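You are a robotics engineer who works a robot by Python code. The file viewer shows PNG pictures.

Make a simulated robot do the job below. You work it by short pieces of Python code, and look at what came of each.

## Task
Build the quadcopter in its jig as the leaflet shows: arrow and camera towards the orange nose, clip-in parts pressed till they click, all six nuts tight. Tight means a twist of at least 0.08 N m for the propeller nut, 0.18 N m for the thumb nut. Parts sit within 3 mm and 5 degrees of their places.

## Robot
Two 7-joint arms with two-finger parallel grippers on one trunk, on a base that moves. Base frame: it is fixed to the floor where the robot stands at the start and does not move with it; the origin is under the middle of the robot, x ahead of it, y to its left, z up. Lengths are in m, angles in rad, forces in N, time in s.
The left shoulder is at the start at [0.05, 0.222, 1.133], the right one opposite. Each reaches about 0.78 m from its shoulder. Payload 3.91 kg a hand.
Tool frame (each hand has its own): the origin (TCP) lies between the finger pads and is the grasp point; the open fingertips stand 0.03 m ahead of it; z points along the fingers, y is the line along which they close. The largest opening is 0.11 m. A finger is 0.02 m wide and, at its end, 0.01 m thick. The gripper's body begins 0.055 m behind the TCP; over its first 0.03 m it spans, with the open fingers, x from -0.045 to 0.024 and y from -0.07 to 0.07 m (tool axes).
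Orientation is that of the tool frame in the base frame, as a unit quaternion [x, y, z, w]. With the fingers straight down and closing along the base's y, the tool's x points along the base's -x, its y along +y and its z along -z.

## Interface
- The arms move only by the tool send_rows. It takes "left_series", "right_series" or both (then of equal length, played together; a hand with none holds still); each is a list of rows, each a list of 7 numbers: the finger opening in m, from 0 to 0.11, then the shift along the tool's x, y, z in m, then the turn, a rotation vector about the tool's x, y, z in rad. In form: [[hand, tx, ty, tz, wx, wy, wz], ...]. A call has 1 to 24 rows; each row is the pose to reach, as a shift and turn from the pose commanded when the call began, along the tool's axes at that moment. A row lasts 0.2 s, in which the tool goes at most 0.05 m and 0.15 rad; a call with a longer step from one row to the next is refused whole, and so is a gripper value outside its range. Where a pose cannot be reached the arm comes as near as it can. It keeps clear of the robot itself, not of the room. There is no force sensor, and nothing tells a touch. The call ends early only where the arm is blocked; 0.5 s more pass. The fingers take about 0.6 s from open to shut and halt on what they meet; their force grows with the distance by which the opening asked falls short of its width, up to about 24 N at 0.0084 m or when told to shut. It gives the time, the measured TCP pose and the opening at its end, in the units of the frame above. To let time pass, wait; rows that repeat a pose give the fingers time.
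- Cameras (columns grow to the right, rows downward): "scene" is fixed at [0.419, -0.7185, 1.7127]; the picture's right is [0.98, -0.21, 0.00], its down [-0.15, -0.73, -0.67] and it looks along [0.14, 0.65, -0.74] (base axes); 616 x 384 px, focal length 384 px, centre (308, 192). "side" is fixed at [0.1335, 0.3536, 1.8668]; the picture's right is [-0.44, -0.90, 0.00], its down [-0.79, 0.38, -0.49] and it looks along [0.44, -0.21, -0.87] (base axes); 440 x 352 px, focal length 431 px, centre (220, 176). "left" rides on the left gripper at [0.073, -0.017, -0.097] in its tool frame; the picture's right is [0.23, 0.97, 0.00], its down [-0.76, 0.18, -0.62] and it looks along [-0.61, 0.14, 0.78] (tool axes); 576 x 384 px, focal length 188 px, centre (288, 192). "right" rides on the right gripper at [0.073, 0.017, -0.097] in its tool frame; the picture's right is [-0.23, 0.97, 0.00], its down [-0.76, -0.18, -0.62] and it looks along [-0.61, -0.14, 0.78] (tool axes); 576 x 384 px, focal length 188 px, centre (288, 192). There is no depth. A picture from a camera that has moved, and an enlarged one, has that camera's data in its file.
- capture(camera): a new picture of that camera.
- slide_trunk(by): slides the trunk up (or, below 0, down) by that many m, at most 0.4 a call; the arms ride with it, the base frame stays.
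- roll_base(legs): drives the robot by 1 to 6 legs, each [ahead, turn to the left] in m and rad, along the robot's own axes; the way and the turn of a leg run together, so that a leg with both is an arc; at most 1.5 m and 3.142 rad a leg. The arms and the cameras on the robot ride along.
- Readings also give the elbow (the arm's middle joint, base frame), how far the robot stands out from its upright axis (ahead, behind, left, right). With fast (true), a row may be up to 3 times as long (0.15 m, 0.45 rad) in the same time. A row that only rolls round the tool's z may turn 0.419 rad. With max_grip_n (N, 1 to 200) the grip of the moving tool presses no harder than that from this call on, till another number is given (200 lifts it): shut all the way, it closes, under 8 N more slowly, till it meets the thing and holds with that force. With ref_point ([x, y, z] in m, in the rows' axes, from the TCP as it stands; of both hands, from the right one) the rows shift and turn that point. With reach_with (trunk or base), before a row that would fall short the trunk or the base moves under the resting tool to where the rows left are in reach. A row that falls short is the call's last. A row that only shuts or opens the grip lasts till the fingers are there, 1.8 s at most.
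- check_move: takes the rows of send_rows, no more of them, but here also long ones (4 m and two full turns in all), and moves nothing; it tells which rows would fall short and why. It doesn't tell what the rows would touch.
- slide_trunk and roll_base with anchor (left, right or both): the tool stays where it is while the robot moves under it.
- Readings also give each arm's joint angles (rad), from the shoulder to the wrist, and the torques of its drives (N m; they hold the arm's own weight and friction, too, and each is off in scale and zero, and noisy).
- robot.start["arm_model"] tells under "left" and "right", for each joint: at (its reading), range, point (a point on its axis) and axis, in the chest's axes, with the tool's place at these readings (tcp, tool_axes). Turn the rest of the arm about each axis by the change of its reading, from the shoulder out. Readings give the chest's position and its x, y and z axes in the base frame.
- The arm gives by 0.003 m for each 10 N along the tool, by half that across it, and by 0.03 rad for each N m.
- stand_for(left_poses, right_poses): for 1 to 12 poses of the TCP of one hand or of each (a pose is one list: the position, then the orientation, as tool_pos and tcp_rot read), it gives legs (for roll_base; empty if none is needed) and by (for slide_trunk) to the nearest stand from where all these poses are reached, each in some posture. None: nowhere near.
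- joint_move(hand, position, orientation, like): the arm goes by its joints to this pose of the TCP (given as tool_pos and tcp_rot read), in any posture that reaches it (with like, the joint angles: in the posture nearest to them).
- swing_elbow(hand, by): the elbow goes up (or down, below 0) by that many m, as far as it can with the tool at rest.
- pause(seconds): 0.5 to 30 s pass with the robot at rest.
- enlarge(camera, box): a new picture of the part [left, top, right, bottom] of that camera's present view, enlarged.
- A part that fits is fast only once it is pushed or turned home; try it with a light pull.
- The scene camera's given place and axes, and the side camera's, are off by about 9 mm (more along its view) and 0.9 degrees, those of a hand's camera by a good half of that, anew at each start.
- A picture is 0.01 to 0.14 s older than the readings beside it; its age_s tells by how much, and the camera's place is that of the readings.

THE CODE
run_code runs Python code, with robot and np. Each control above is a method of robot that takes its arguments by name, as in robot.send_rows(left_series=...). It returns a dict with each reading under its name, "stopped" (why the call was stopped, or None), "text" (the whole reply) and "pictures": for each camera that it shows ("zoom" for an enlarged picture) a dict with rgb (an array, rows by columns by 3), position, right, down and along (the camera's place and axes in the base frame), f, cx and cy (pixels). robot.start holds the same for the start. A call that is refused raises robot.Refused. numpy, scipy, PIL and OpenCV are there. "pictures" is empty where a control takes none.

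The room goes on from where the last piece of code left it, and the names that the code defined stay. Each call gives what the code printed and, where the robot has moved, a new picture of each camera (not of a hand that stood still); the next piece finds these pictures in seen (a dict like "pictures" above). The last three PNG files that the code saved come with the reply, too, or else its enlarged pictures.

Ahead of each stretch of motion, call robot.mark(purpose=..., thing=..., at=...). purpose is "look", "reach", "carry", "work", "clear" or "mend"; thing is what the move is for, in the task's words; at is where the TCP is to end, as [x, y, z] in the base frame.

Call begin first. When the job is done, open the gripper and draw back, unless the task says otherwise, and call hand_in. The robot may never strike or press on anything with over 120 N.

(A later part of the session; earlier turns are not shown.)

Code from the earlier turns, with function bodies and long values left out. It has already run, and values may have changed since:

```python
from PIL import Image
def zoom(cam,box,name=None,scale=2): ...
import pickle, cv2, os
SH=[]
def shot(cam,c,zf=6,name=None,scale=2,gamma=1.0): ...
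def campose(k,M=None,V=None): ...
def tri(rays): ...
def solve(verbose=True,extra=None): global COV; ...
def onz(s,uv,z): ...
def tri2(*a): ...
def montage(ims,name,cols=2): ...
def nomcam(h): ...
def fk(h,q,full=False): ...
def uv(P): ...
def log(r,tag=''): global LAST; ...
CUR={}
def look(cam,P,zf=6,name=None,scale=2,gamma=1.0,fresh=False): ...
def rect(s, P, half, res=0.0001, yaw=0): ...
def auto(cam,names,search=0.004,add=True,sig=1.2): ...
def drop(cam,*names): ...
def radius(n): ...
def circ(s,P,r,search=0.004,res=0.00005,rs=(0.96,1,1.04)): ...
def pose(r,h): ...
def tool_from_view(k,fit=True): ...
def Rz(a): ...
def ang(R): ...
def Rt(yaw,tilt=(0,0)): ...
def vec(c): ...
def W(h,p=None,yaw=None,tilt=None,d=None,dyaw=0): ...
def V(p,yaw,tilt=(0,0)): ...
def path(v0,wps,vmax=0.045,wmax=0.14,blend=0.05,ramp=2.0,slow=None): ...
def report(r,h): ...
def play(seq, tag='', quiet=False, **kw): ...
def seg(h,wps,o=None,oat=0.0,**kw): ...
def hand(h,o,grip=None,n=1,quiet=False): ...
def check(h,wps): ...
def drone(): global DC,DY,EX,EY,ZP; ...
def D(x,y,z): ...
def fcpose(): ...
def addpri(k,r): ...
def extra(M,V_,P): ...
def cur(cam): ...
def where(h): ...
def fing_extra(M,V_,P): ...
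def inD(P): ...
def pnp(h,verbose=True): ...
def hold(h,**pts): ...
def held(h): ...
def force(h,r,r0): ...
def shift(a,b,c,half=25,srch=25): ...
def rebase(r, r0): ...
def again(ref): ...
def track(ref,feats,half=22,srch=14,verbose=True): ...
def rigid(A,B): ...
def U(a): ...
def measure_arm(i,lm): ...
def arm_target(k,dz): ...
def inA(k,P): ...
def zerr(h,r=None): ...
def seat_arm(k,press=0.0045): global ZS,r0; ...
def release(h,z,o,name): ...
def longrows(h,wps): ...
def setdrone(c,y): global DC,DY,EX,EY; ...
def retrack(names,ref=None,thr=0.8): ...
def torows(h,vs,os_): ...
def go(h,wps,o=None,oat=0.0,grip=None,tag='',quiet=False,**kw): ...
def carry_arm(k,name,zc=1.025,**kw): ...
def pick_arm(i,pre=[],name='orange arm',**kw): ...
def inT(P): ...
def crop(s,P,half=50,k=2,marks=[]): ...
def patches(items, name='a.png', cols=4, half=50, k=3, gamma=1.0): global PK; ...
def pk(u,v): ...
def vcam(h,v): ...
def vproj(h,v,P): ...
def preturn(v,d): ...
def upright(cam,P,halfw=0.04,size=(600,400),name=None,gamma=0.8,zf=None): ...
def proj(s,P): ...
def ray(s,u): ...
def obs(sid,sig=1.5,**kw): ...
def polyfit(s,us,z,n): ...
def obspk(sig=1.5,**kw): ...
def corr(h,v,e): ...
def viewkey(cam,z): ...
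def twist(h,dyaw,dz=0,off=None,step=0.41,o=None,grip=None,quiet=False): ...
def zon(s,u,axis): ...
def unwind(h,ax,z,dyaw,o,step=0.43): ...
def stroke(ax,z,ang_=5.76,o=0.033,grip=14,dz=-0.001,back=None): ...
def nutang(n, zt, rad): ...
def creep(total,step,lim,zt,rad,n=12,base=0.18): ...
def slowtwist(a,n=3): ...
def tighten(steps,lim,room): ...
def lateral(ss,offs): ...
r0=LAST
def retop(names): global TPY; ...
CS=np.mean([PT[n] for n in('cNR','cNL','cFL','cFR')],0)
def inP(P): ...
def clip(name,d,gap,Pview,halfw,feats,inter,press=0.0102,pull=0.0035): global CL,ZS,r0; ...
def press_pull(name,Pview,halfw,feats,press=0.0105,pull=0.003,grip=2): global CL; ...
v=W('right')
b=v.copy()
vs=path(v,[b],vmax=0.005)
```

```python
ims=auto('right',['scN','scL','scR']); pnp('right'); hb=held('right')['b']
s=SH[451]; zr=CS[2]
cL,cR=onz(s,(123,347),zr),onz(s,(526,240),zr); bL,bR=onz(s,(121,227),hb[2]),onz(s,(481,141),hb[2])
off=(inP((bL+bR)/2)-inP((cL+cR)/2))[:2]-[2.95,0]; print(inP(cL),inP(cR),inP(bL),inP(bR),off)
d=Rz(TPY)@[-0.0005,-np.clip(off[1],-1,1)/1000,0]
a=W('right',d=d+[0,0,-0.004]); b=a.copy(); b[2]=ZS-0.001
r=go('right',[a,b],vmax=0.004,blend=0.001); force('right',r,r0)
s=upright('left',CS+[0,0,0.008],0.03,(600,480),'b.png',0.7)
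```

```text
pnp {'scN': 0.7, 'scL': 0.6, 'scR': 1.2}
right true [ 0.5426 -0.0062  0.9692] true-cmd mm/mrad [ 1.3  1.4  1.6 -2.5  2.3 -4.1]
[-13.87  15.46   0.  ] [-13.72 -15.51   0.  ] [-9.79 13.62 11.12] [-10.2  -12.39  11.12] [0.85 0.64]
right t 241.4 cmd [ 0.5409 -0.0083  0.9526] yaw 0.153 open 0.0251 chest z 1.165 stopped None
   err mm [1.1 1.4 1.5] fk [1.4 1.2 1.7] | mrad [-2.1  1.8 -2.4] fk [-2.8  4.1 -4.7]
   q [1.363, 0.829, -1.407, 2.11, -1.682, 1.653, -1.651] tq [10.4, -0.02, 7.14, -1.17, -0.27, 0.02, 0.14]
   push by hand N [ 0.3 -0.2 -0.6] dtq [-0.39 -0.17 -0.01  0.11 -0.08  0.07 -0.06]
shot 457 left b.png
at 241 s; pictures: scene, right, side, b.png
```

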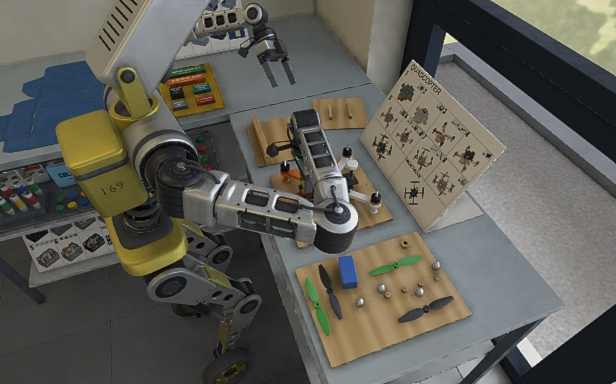

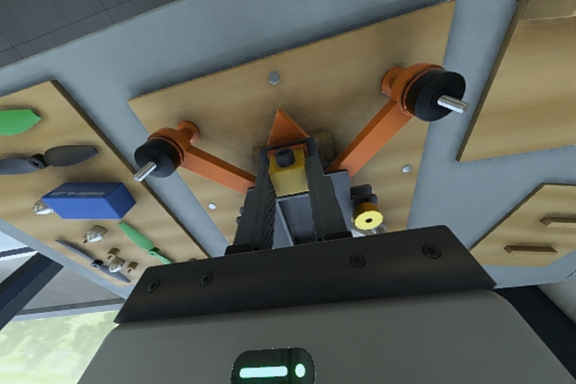

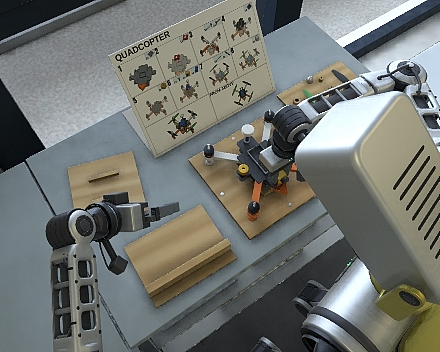

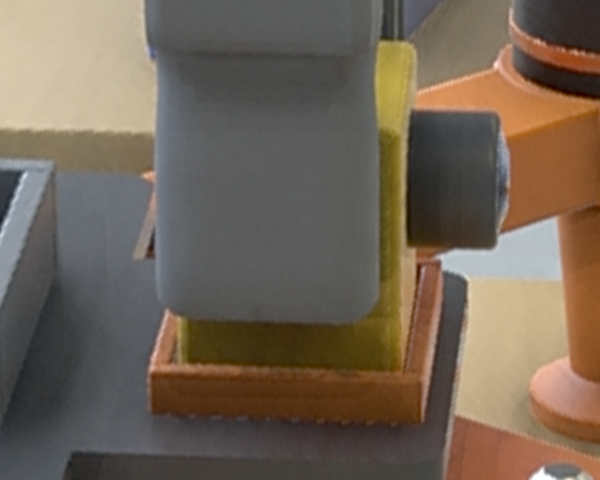

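```python
ZS=0.9513
press_pull('camera',CS+[0,0,0.008],0.03,dict(lens=(488,140),top=(392,70),finger=(160,325),socket=(420,418),foot=(535,400)))
```

```text
right t 242.7 cmd [ 0.5409 -0.0083  0.9408] yaw 0.153 open 0.0252 chest z 1.1641 stopped None
   err mm [ 1.3  0.4 11.9] fk [ 0.6  1.7 10.3] | mrad [ 2.3 -3.8 -2.4] fk [ 3.  -4.5 -1.8]
   q [1.354, 0.831, -1.408, 2.112, -1.698, 1.644, -1.655] tq [4.43, -0.09, 1.36, -2.45, -0.53, -0.25, 0.24]
   push by hand N [  1.7   1.4 -22. ] dtq [-6.36 -0.24 -5.79 -1.17 -0.34 -0.2   0.04]
right t 243.6 cmd [ 0.5409 -0.0083  0.9483] yaw 0.153 open 0.025 chest z 1.1646 stopped None
   err mm [1.4 0.5 4.3] fk [0.5 1.6 3.6] | mrad [ 2.3 -3.8 -2.4] fk [ 1.8 -3.6 -1.5]
   q [1.356, 0.831, -1.408, 2.114, -1.696, 1.646, -1.653] tq [8.88, 0.59, 5.09, -1.65, -0.19, 0.23, 0.23]
   push by hand N [ 0.1 -1.4 -6.3] dtq [-1.91  0.44 -2.06 -0.37  0.    0.28  0.03]
right t 245.5 cmd [ 0.5409 -0.0083  0.9543] yaw 0.153 open 0.0259 chest z 1.1654 stopped None
   err mm [0.8 0.1 1.2] fk [1.4 0.5 0.9] | mrad [-0.3  4.  -2.4] fk [-0.3  3.9 -3.2]
   q [1.361, 0.831, -1.403, 2.11, -1.682, 1.653, -1.655] tq [11.23, -0.75, 7.22, -1.53, -0.14, 0.09, 0.19]
   push by hand N [-0.2 -0.4  1.1] dtq [ 0.44 -0.9   0.07 -0.25  0.05  0.14 -0.01]
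lens [-50.84 -38.93   0.86]
Traceback (most recent call last):
  File "code111", line 3, in <module>
    press_pull('camera',CS+[0,0,0.008],0.03,dict(lens=(488,140),top=(392,70),finger=(160,325),socket=(420,418),foot=(535,400)))
    ~~~~~~~~~~^^^^^^^^^^^^^^^^^^^^^^^^^^^^^^^^^^^^^^^^^^^^^^^^^^^^^^^^^^^^^^^^^^^^^^^^^^^^^^^^^^^^^^^^^^^^^^^^^^^^^^^^^^^^^^^^^
  File "code109", line 12, in press_pull
    for nm,c in feats.items(): print(nm,shift(s1,s2,c,14,60))
                                        ~~~~~^^^^^^^^^^^^^^^
  File "code37", line 7, in shift
    m=cv2.matchTemplate(B[y+dy-half-srch:y+dy+half+srch+1,x+dx-half-srch:x+dx+half+srch+1],A[y-half:y+half+1,x-half:x+half+1],cv2.TM_CCOEFF_NORMED)
cv2.error: OpenCV(4.12.0) /io/opencv/modules/imgproc/src/templmatch.cpp:1179: error: (-215:Assertion failed) _img.size().height <= _templ.size().height && _img.size().width <= _templ.size().width in function 'matchTemplate'
at 246 s; pictures: scene, side, 665_zoom.png, 668_zoom.png
```

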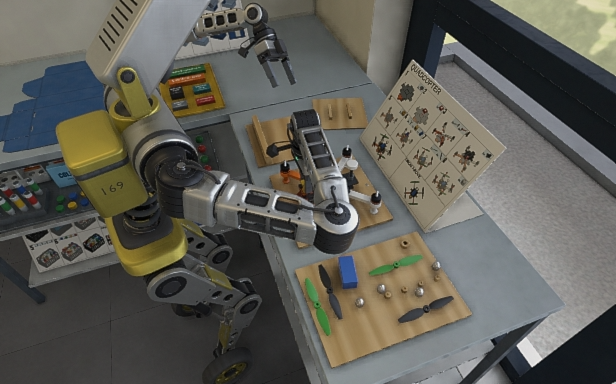

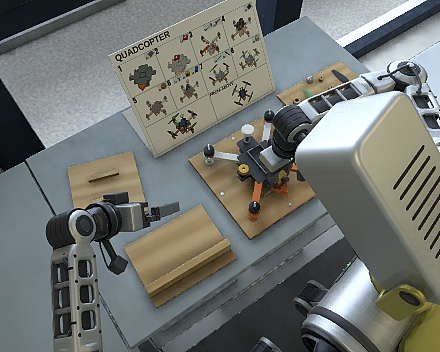

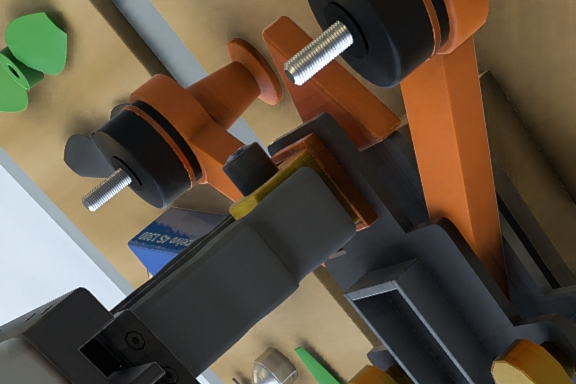

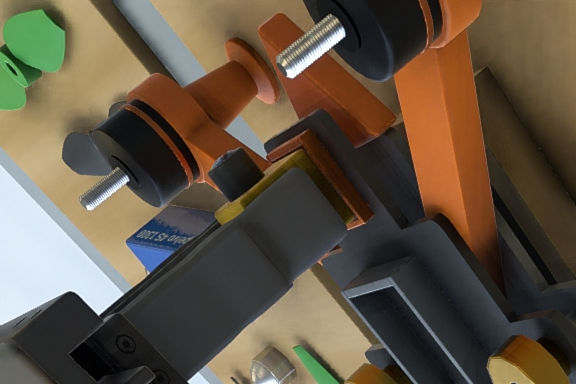

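```python
montage([CL[0]['im'],CL[1]['im']],'a.png',2)
```

```text
at 246 s; pictures: a.png
```

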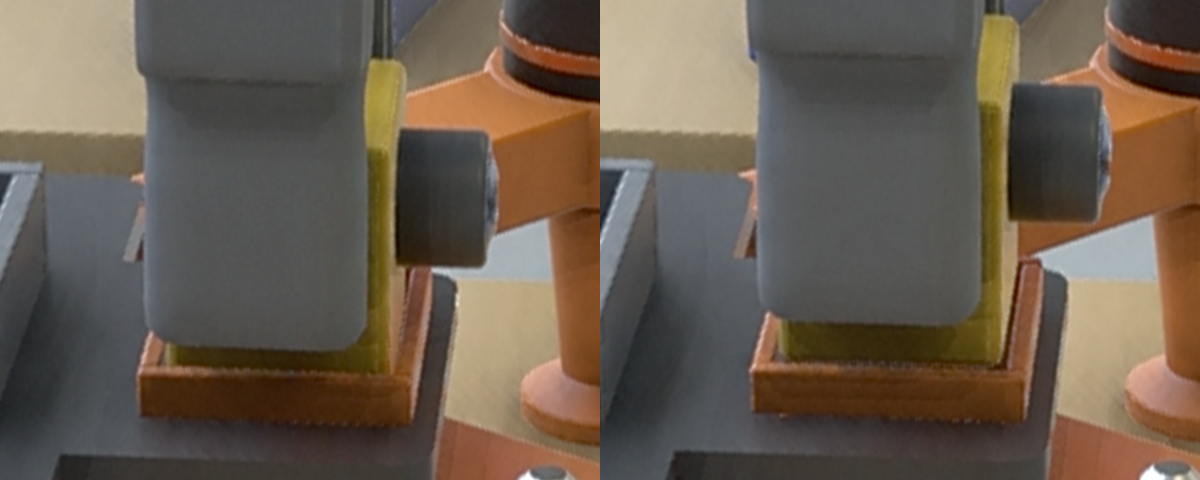

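```python
robot.mark(purpose='mend',thing='camera',at=[0.541,-0.008,0.95])
v=W('right'); b=v.copy(); b[2]=0.990
vs=path(v,[b],vmax=0.012); play({'right':([v]+vs,[0.0]*(len(vs)+1))},quiet=True,max_grip_n=200)
b[2]=0.9565; r=go('right',[b],vmax=0.012,slow=(0.005,0.004))
sA=upright('left',CS+[0,0,0.008],0.03,(600,480),None,0.7)
ims=auto('right',['scN','scL','scR']); pnp('right')
sB=upright('right',CS+[-0.012,-0.002,0.002],0.024,(600,480),None,0.7); montage([sA['im'],sB['im']],'a.png',2); print(sA['id'],sB['id'])
```

```text
right t 248.6 cmd [ 0.5409 -0.0083  0.9565] yaw 0.153 open 0.0249 chest z 1.1654 stopped None
   err mm [0.3 0.  1.3] fk [0.9 0.6 1.5] | mrad [-0.3  4.  -2.4] fk [-1.2  3.8 -2.2]
   q [1.361, 0.829, -1.393, 2.112, -1.677, 1.663, -1.653] tq [11.36, -0.4, 7.69, -1.19, -0.08, 0.1, 0.21]
pnp {'scN': 0.3, 'scL': 0.2, 'scR': 0.2}
right true [ 0.542  -0.0079  0.9575] true-cmd mm/mrad [ 1.   0.4  1.  -0.6  3.3 -2.2]
463 469
at 249 s; pictures: scene, side, a.png
```

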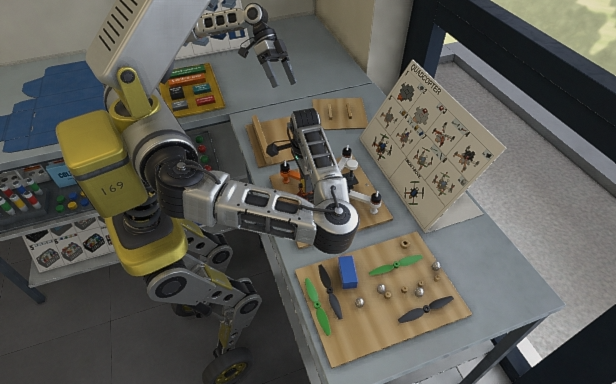

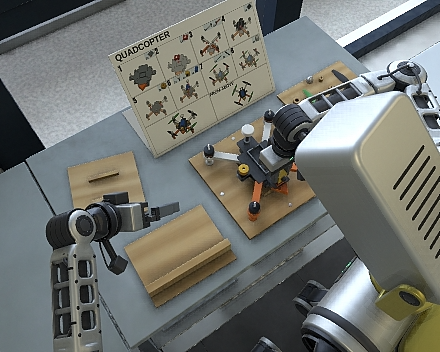

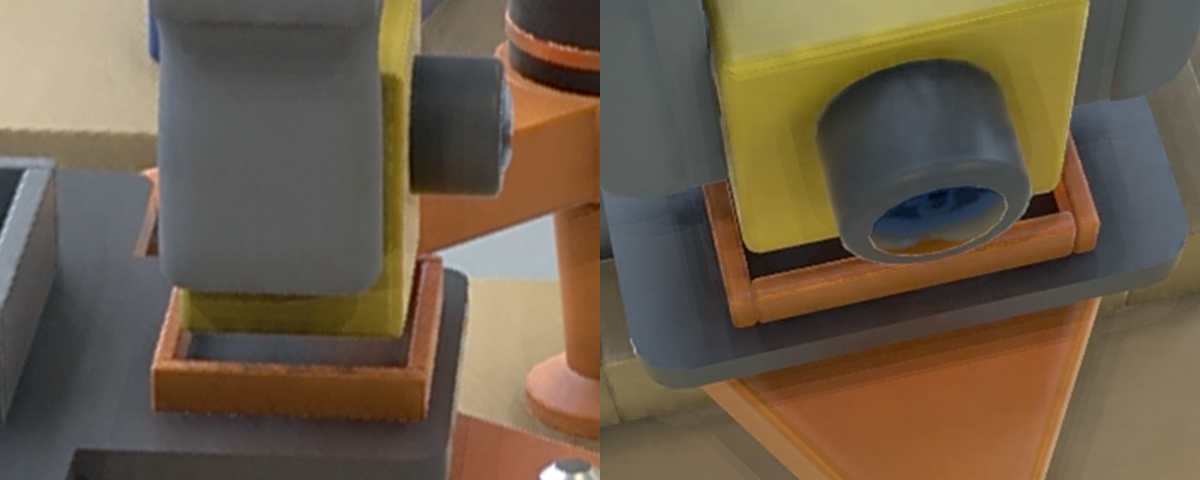

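```python
import inspect
print(ZS, CS)
s=upright('left',CS+[0,0,0.008],0.035,(800,600),'a.png',0.7)
s=upright('scene',CS+[0,0,0.008],0.06,(800,600),'b.png',0.7)
s=shot('scene',(308,192),1,'c.png',2)
```

```text
0.9513 [ 0.5404 -0.0071  0.9166]
shot 471 left a.png
shot 473 scene b.png
shot 474 scene c.png
at 249 s; pictures: a.png, b.png, c.png
```

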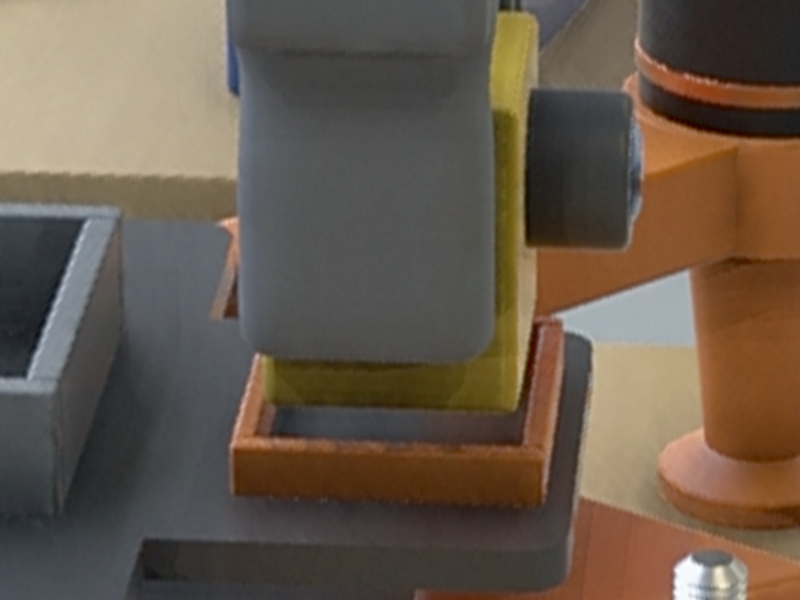

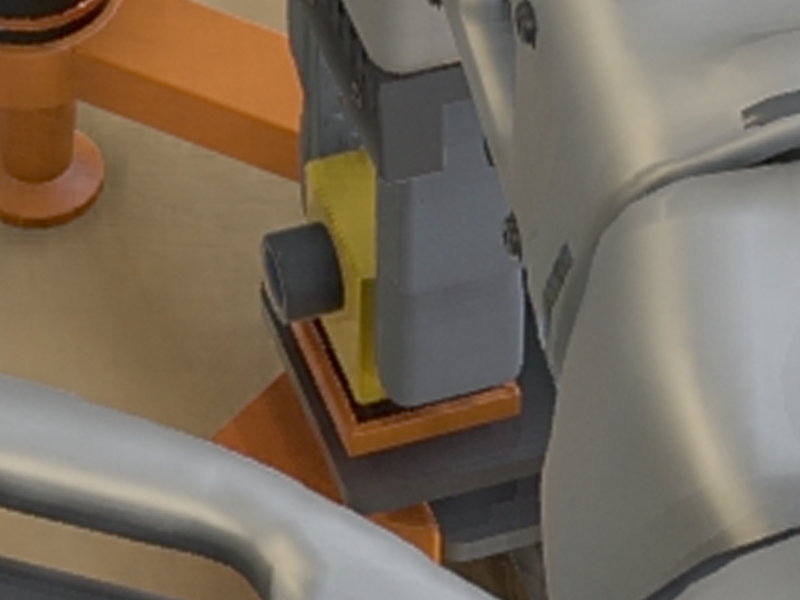

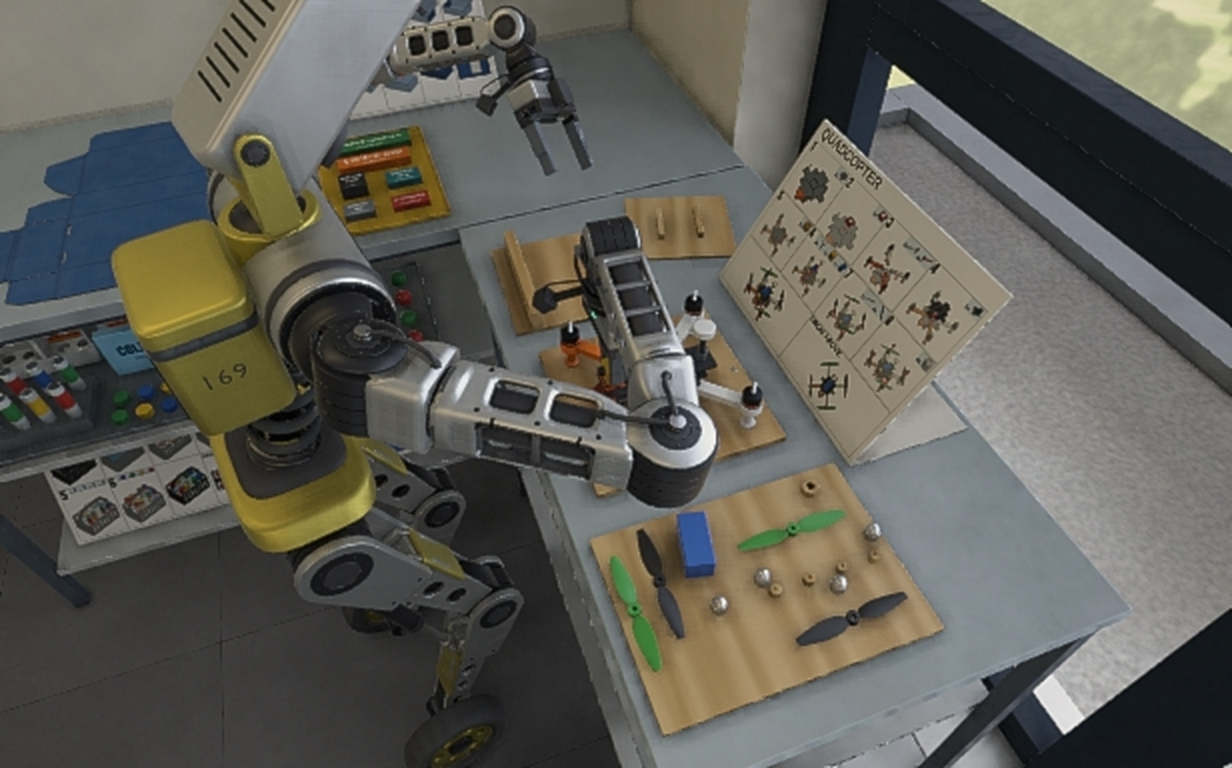

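```python
s=shot('scene',(425,135),6,'a.png',2,0.8)
s=shot('scene',(410,175),6,'b.png',2,0.8)
s=shot('side',(220,176),1,'c.png',2.5,0.8)
```

```text
shot 475 scene a.png
shot 476 scene b.png
shot 477 side c.png
at 249 s; pictures: a.png, b.png, c.png
```

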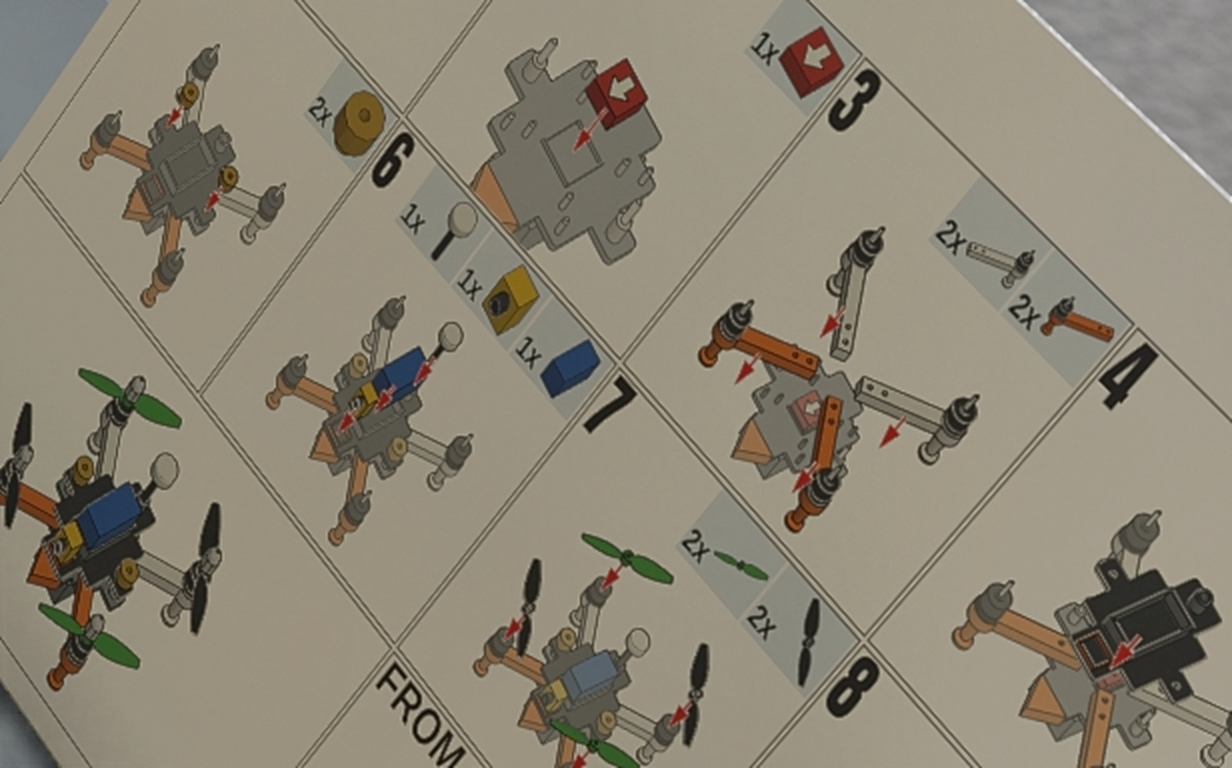

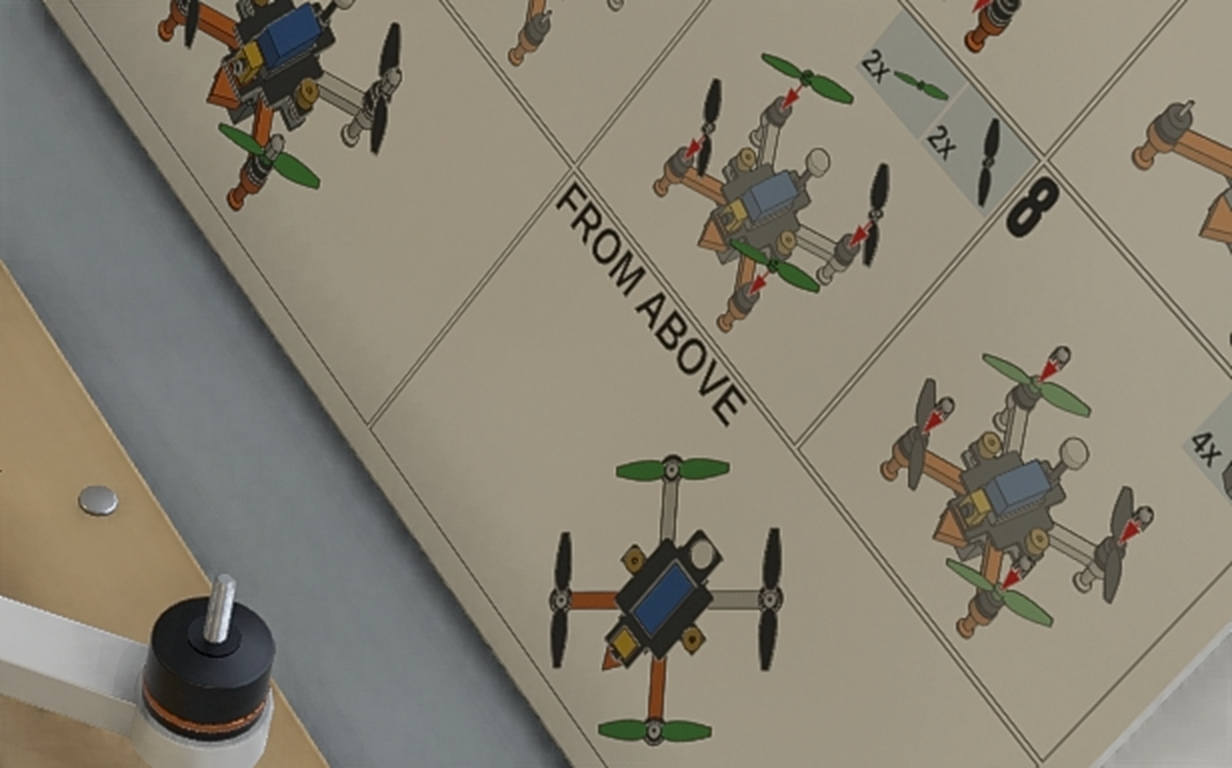

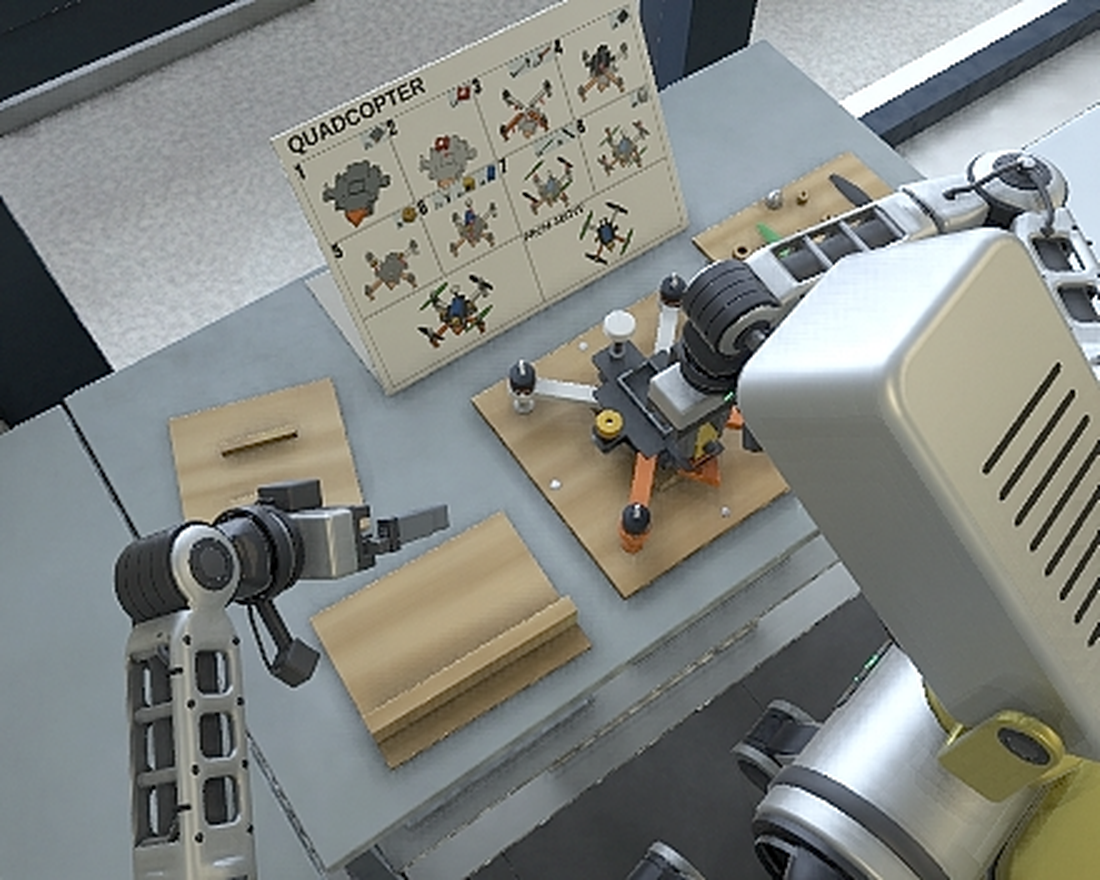

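```python
r0=LAST
Pv=CS+[0,0,0.004]
sA=upright('left',Pv,0.03,(800,600),None,0.7)
robot.mark(purpose='mend',thing='camera',at=[0.5409,-0.0083,0.949])
b=W('right'); b[2]=0.9490; b[0]+=0.0002
r=go('right',[b],vmax=0.003,grip=200); force('right',r,r0)
sB=upright('left',Pv,0.03,(800,600),None,0.7)
montage([sA['im'],sB['im']],'a.png',2)
```

```text
right t 249.8 cmd [ 0.5411 -0.0083  0.949 ] yaw 0.153 open 0.0249 chest z 1.1655 stopped None
   err mm [1.1 0.3 2.4] fk [0.7 0.8 2.5] | mrad [-0.2  2.  -2.4] fk [-0.4  3.3 -1.6]
   q [1.347, 0.829, -1.401, 2.11, -1.695, 1.651, -1.656] tq [9.76, -0.04, 6.57, -1.49, -0.25, -0.12, 0.11]
   push by hand N [ 0.8  1.1 -5.4] dtq [-1.6   0.36 -1.12 -0.3  -0.17 -0.22 -0.1 ]
at 250 s; pictures: scene, right, side, a.png
```

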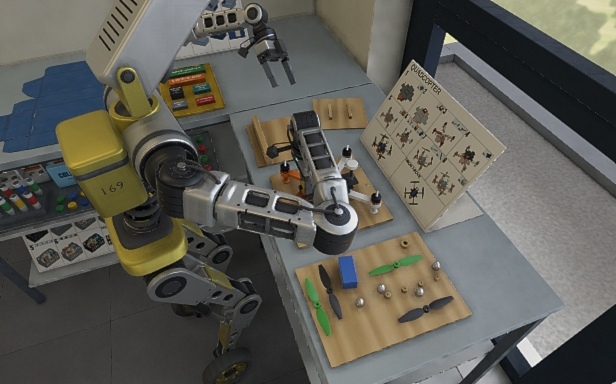

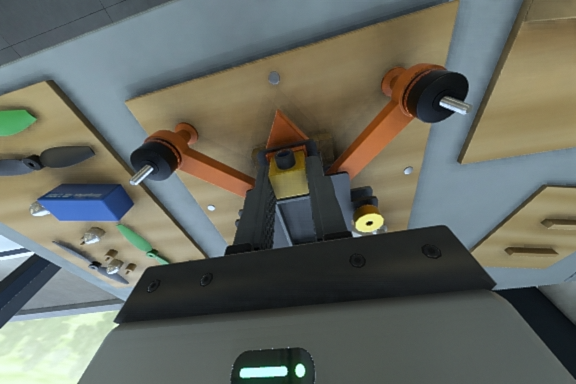

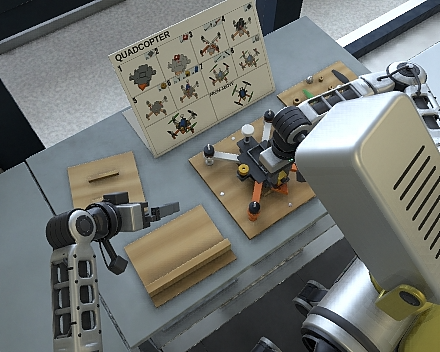

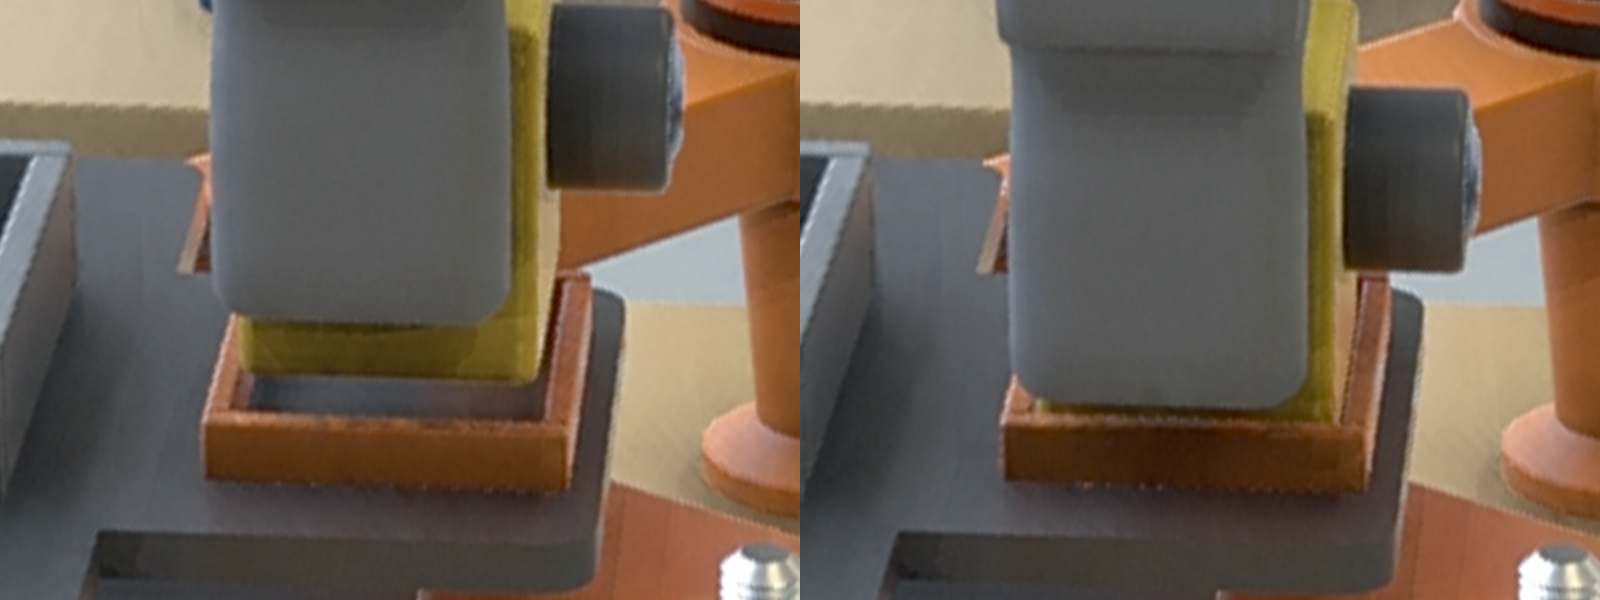

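```python
def rewarp(s,t):
    # show shot s in the view of shot t (same camera pose)
    K=lambda a:np.array([[a['f'],0,a['cx']-.5],[0,a['f'],a['cy']-.5],[0,0,1]])
    Hm=K(s)@s.get('Rv',np.eye(3)).T@t.get('Rv',np.eye(3))@np.linalg.inv(K(t))
    im=Image.fromarray(cv2.warpPerspective(np.array(s['im']),Hm,t['im'].size,flags=cv2.INTER_CUBIC|cv2.WARP_INVERSE_MAP))
    u=dict(t); u['im']=im; return u
p2=rewarp(CL[0],sB)
for nm,c in dict(lens=(660,265),lenstop=(560,95),finger=(490,385),sock=(215,470),stud=(740,540)).items():
    try: print(nm,shift(sB,p2,c,14,30), shift(sB,sA,c,14,30) if nm in('sock',) else '')
    except Exception as e: print(nm,'x')
montage([sB['im'],p2['im']],'a.png',2)
```

```text
lens [-15.43  14.71   1.  ] 
lenstop [-15.46  15.38   0.99] 
finger [-20.66  -5.63   0.95] 
sock [-17.68   7.02   0.97] [ 0.76 -0.02  0.96]
stud [-29.61   9.17   0.93]
at 250 s; pictures: a.png
```

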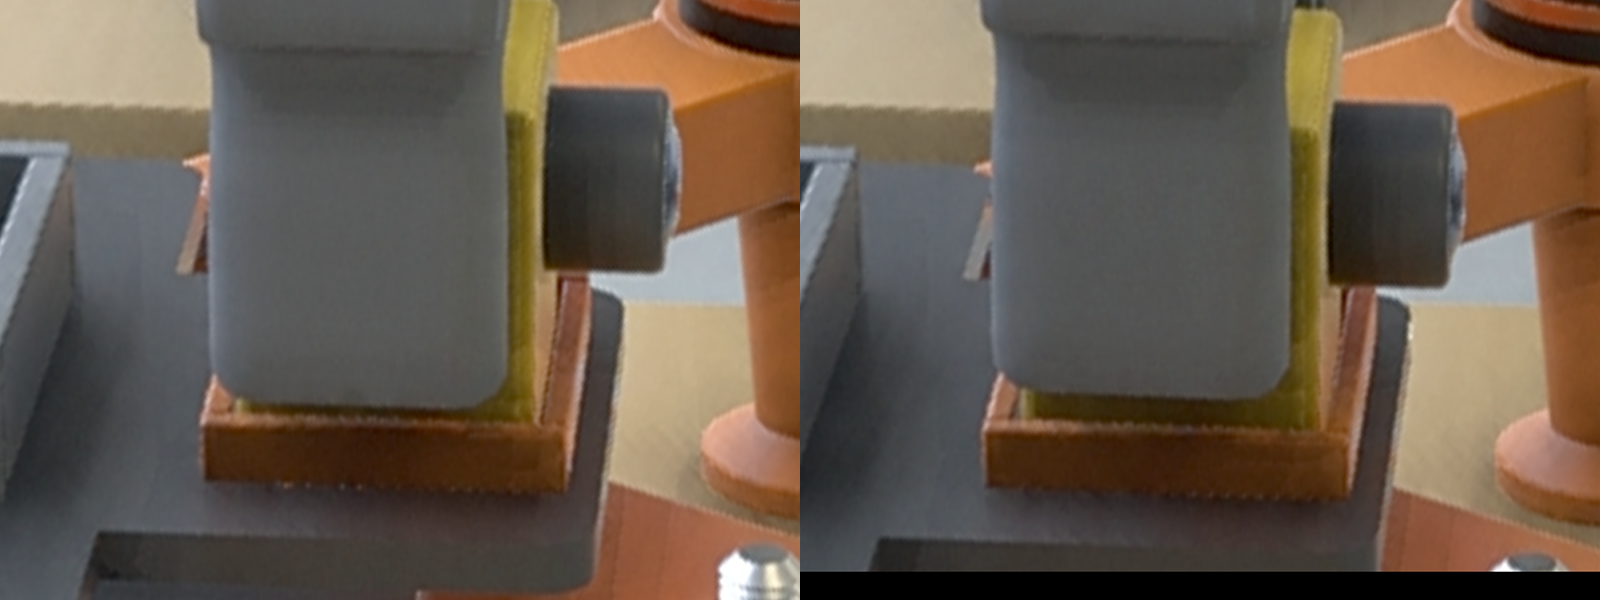

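```python
robot.mark(purpose='work',thing='camera',at=[0.5411,-0.0083,0.950])
b=W('right'); b[2]=0.9370
r=go('right',[b],vmax=0.004,grip=200); force('right',r,r0)
CUR.pop('left',None)
sC=upright('left',Pv,0.03,(800,600),None,0.7)
for nm,c in dict(lens=(660,265),lenstop=(560,95),finger=(490,385),sock=(215,470),stud=(740,550),foot=(730,470),mot=(700,46)).items():
    try: print(nm,shift(sB,sC,c,14,30))
    except Exception as e: print(nm,'x')
montage([sB['im'],sC['im']],'a.png',2)
```

```text
right t 251.0 cmd [ 0.5411 -0.0083  0.937 ] yaw 0.153 open 0.0254 chest z 1.1652 stopped None
   err mm [ 0.9 -0.3 10.8] fk [ 1.7  0.3 11. ] | mrad [ 2.1 -1.8 -2.4] fk [ 0.4 -2.5 -1. ]
   q [1.339, 0.831, -1.405, 2.107, -1.709, 1.644, -1.662] tq [4.47, -0.13, 1.72, -2.86, -0.76, -0.64, 0.12]
   push by hand N [  3.4   3.9 -25.1] dtq [-6.89  0.27 -5.97 -1.67 -0.68 -0.74 -0.09]
lens [-2.04 -1.81  1.  ]
lenstop [-1.38 -1.66  0.99]
finger [-9.     30.      0.9049]
sock [ -3.22 -13.1    0.93]
stud [-9.14 -8.76  0.99]
foot [ -2.17 -12.98   0.98]
mot [ -0.98 -12.98   0.98]
at 251 s; pictures: scene, right, side, a.png
```

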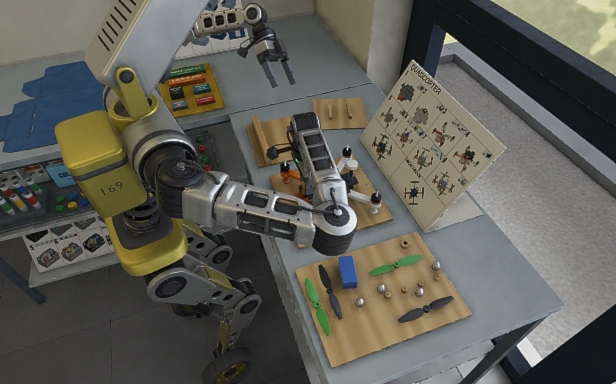

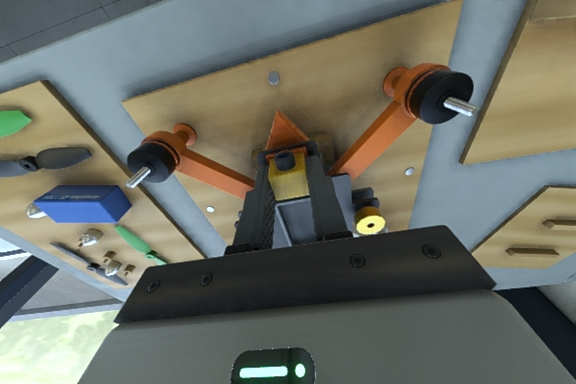

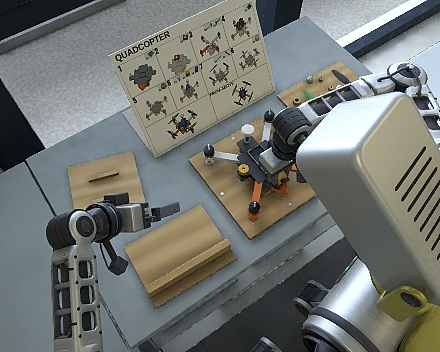

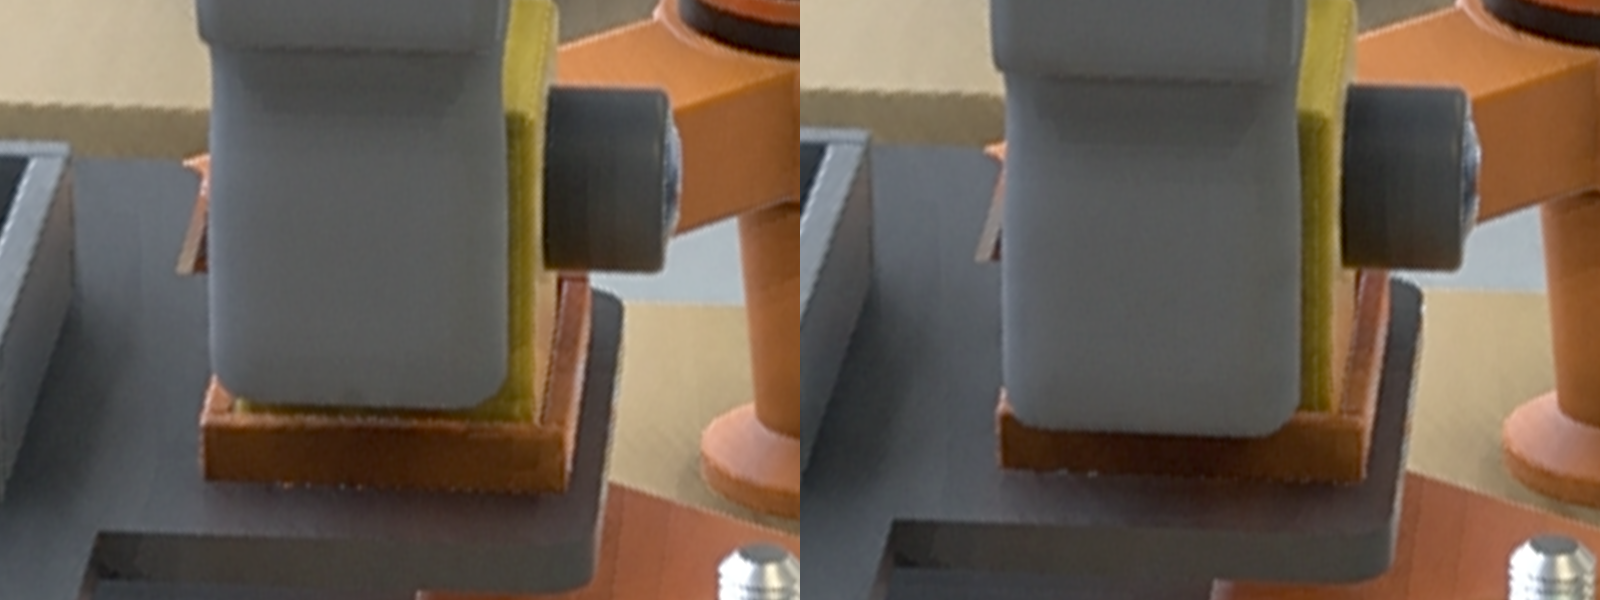

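```python
b=W('right'); b[2]=0.9447
r=go('right',[b],vmax=0.004,grip=200); force('right',r,r0)
CUR.pop('left',None)
sD=upright('left',Pv,0.03,(800,600),None,0.7)
for nm,c in dict(lens=(660,265),lenstop=(560,95),finger=(490,60),sock=(215,470),stud=(740,550),foot=(730,470),mot=(700,46)).items():
    try: print(nm,shift(sB,sD,c,14,30))
    except Exception as e: print(nm,'x')
montage([sB['im'],sD['im']],'a.png',2)
```

```text
right t 252.0 cmd [ 0.5411 -0.0083  0.9447] yaw 0.153 open 0.0252 chest z 1.1656 stopped None
   err mm [ 1.  -0.3  2.8] fk [0.5 0.3 3.9] | mrad [ 0.   0.  -2.4] fk [ 0.3 -0.4 -4.1]
   q [1.339, 0.831, -1.403, 2.11, -1.707, 1.646, -1.656] tq [9.6, -0.24, 6.08, -1.47, 0.02, -0.02, 0.13]
   push by hand N [-0.4  0.5 -5.8] dtq [-1.76  0.16 -1.61 -0.28  0.1  -0.12 -0.08]
lens [3.86 3.08 1.  ]
lenstop [3.77 3.2  0.99]
finger [ 1.     30.      0.9786]
sock [ 2.58 -7.24  0.96]
stud [-0.93 -4.07  1.  ]
foot [ 7.86 -4.92  0.99]
mot [ 9.99 -4.    0.99]
at 252 s; pictures: scene, side, a.png
```

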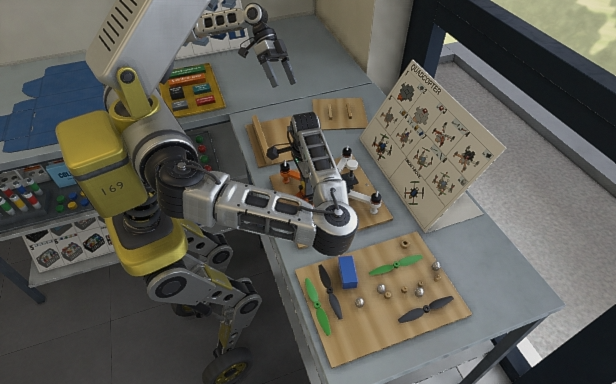

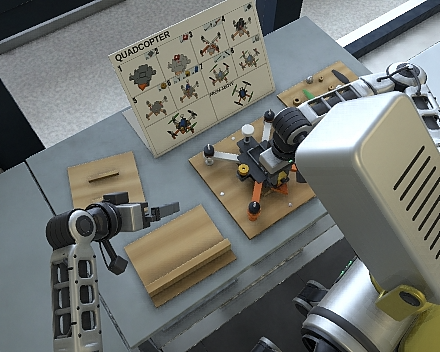

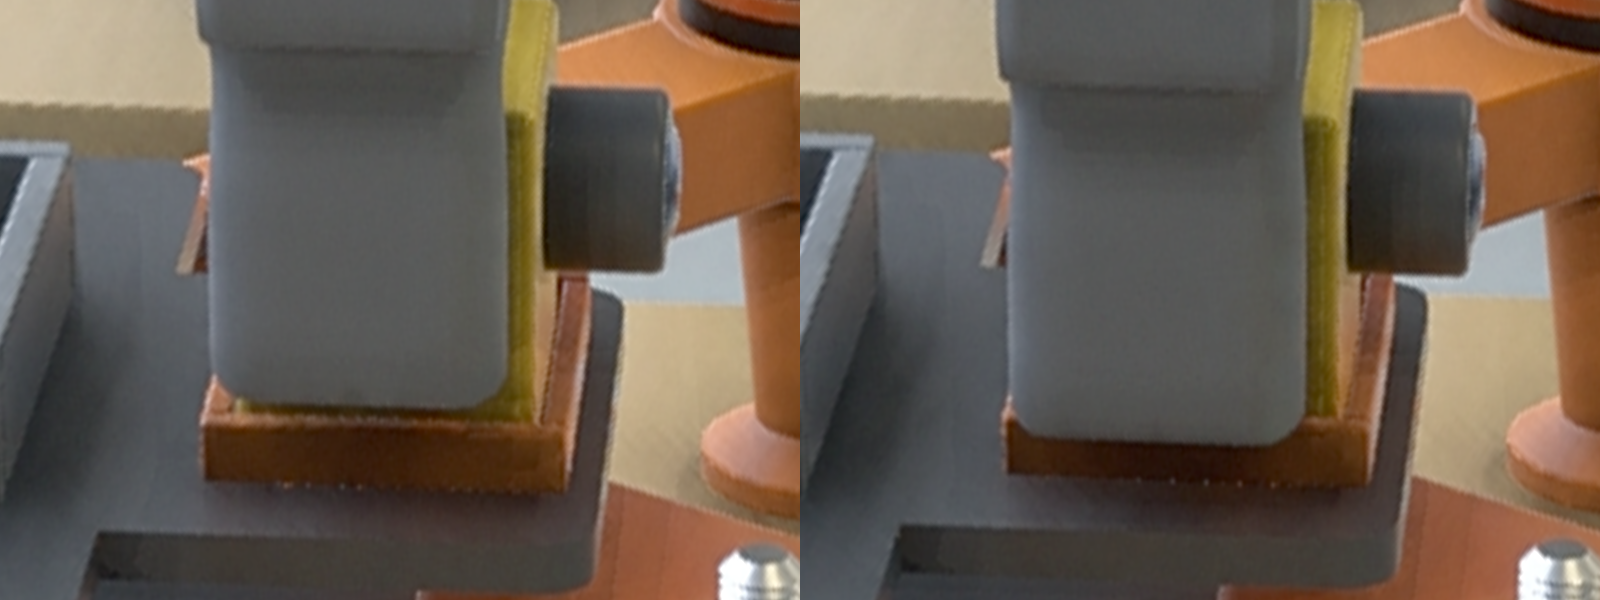

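```python
robot.mark(purpose='work',thing='camera',at=[0.5411,-0.0083,0.950])
b=W('right'); b[2]=0.9460
r=play({'right':([b]*4,[0.0]*4)},max_grip_n=1); force('right',r,r0)
CUR.pop('left',None); sE=upright('left',Pv,0.03,(800,600),None,0.7)
print('open',r['right_opening'])
for nm,c in dict(lens=(660,265),finger=(490,85),sock=(215,470),foot=(730,470)).items():
    try: print(nm,shift(sD,sE,c,14,40))
    except Exception as e: print(nm,'x')
montage([sD['im'],sE['im']],'a.png',2)
```

```text
right t 252.9 cmd [ 0.5411 -0.0083  0.946 ] yaw 0.153 open 0.0258 chest z 1.1658 stopped None
   err mm [ 1.  -0.3  1.5] fk [0.5 0.4 2.7] | mrad [ 0.2 -2.  -2.4] fk [ 0.6 -2.1 -3.4]
   q [1.339, 0.831, -1.403, 2.112, -1.709, 1.646, -1.655] tq [10.66, -0.11, 7.22, -1.13, -0.16, 0.04, 0.15]
   push by hand N [ 0.3  0.3 -2.2] dtq [-0.7   0.29 -0.47  0.06 -0.08 -0.06 -0.06]
open 0.0258
lens [ 0.18 -0.02  1.  ]
finger [ 0.85 -1.2   0.97]
sock [ 0.03 -0.28  0.99]
foot [-2.07 -1.05  0.99]
at 253 s; pictures: scene, side, a.png
```

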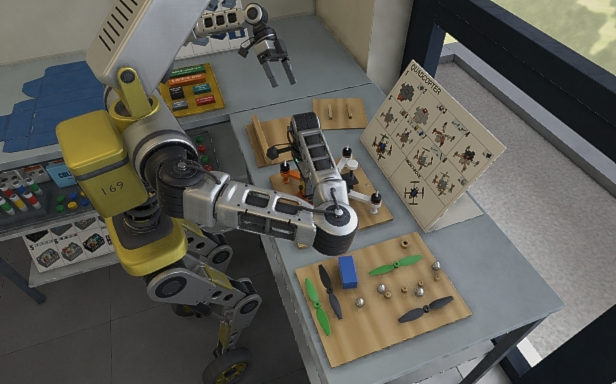

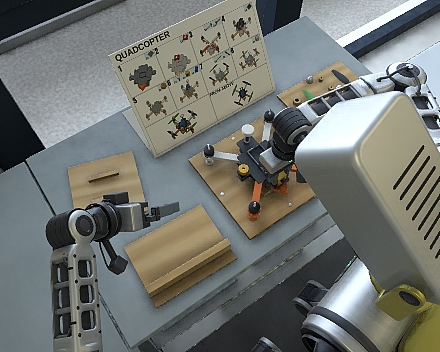

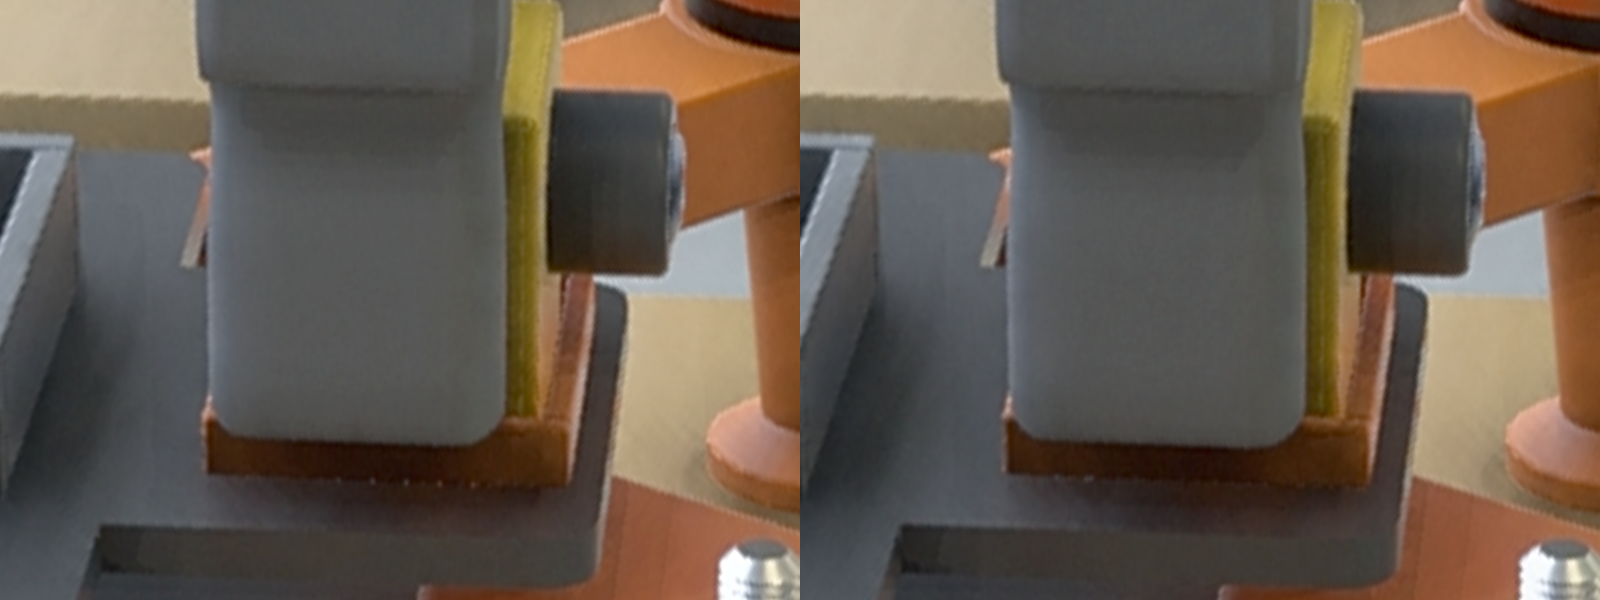

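```python
b=W('right'); b[2]=0.9498
r=go('right',[b],vmax=0.0015,grip=1); force('right',r,r0)
CUR.pop('left',None); sF=upright('left',Pv,0.03,(800,600),None,0.7)
for nm,c in dict(lens=(660,265),finger=(490,85),sock=(215,470),foot=(730,470)).items():
    try: print(nm,shift(sE,sF,c,14,50))
    except Exception as e: print(nm,'x')
montage([sE['im'],sF['im']],'a.png',2)
```

```text
right t 254.0 cmd [ 0.5411 -0.0083  0.9498] yaw 0.153 open 0.0259 chest z 1.1659 stopped None
   err mm [ 1.3 -0.3  2. ] fk [0.5 0.3 2.6] | mrad [ 0.2 -2.  -2.4] fk [-0.1 -0.5 -3.3]
   q [1.346, 0.831, -1.398, 2.112, -1.698, 1.653, -1.655] tq [10.99, -0.52, 7.25, -1.22, -0.15, 0.04, 0.16]
   push by hand N [ 0.3  0.4 -1.7] dtq [-0.37 -0.12 -0.44 -0.03 -0.07 -0.06 -0.05]
lens [ -3.7  -34.7    0.94]
finger [ -2.26 -49.54   0.96]
sock [ 0.61 -0.82  0.98]
foot [-0.2  -0.84  0.99]
at 254 s; pictures: scene, right, side, a.png
```

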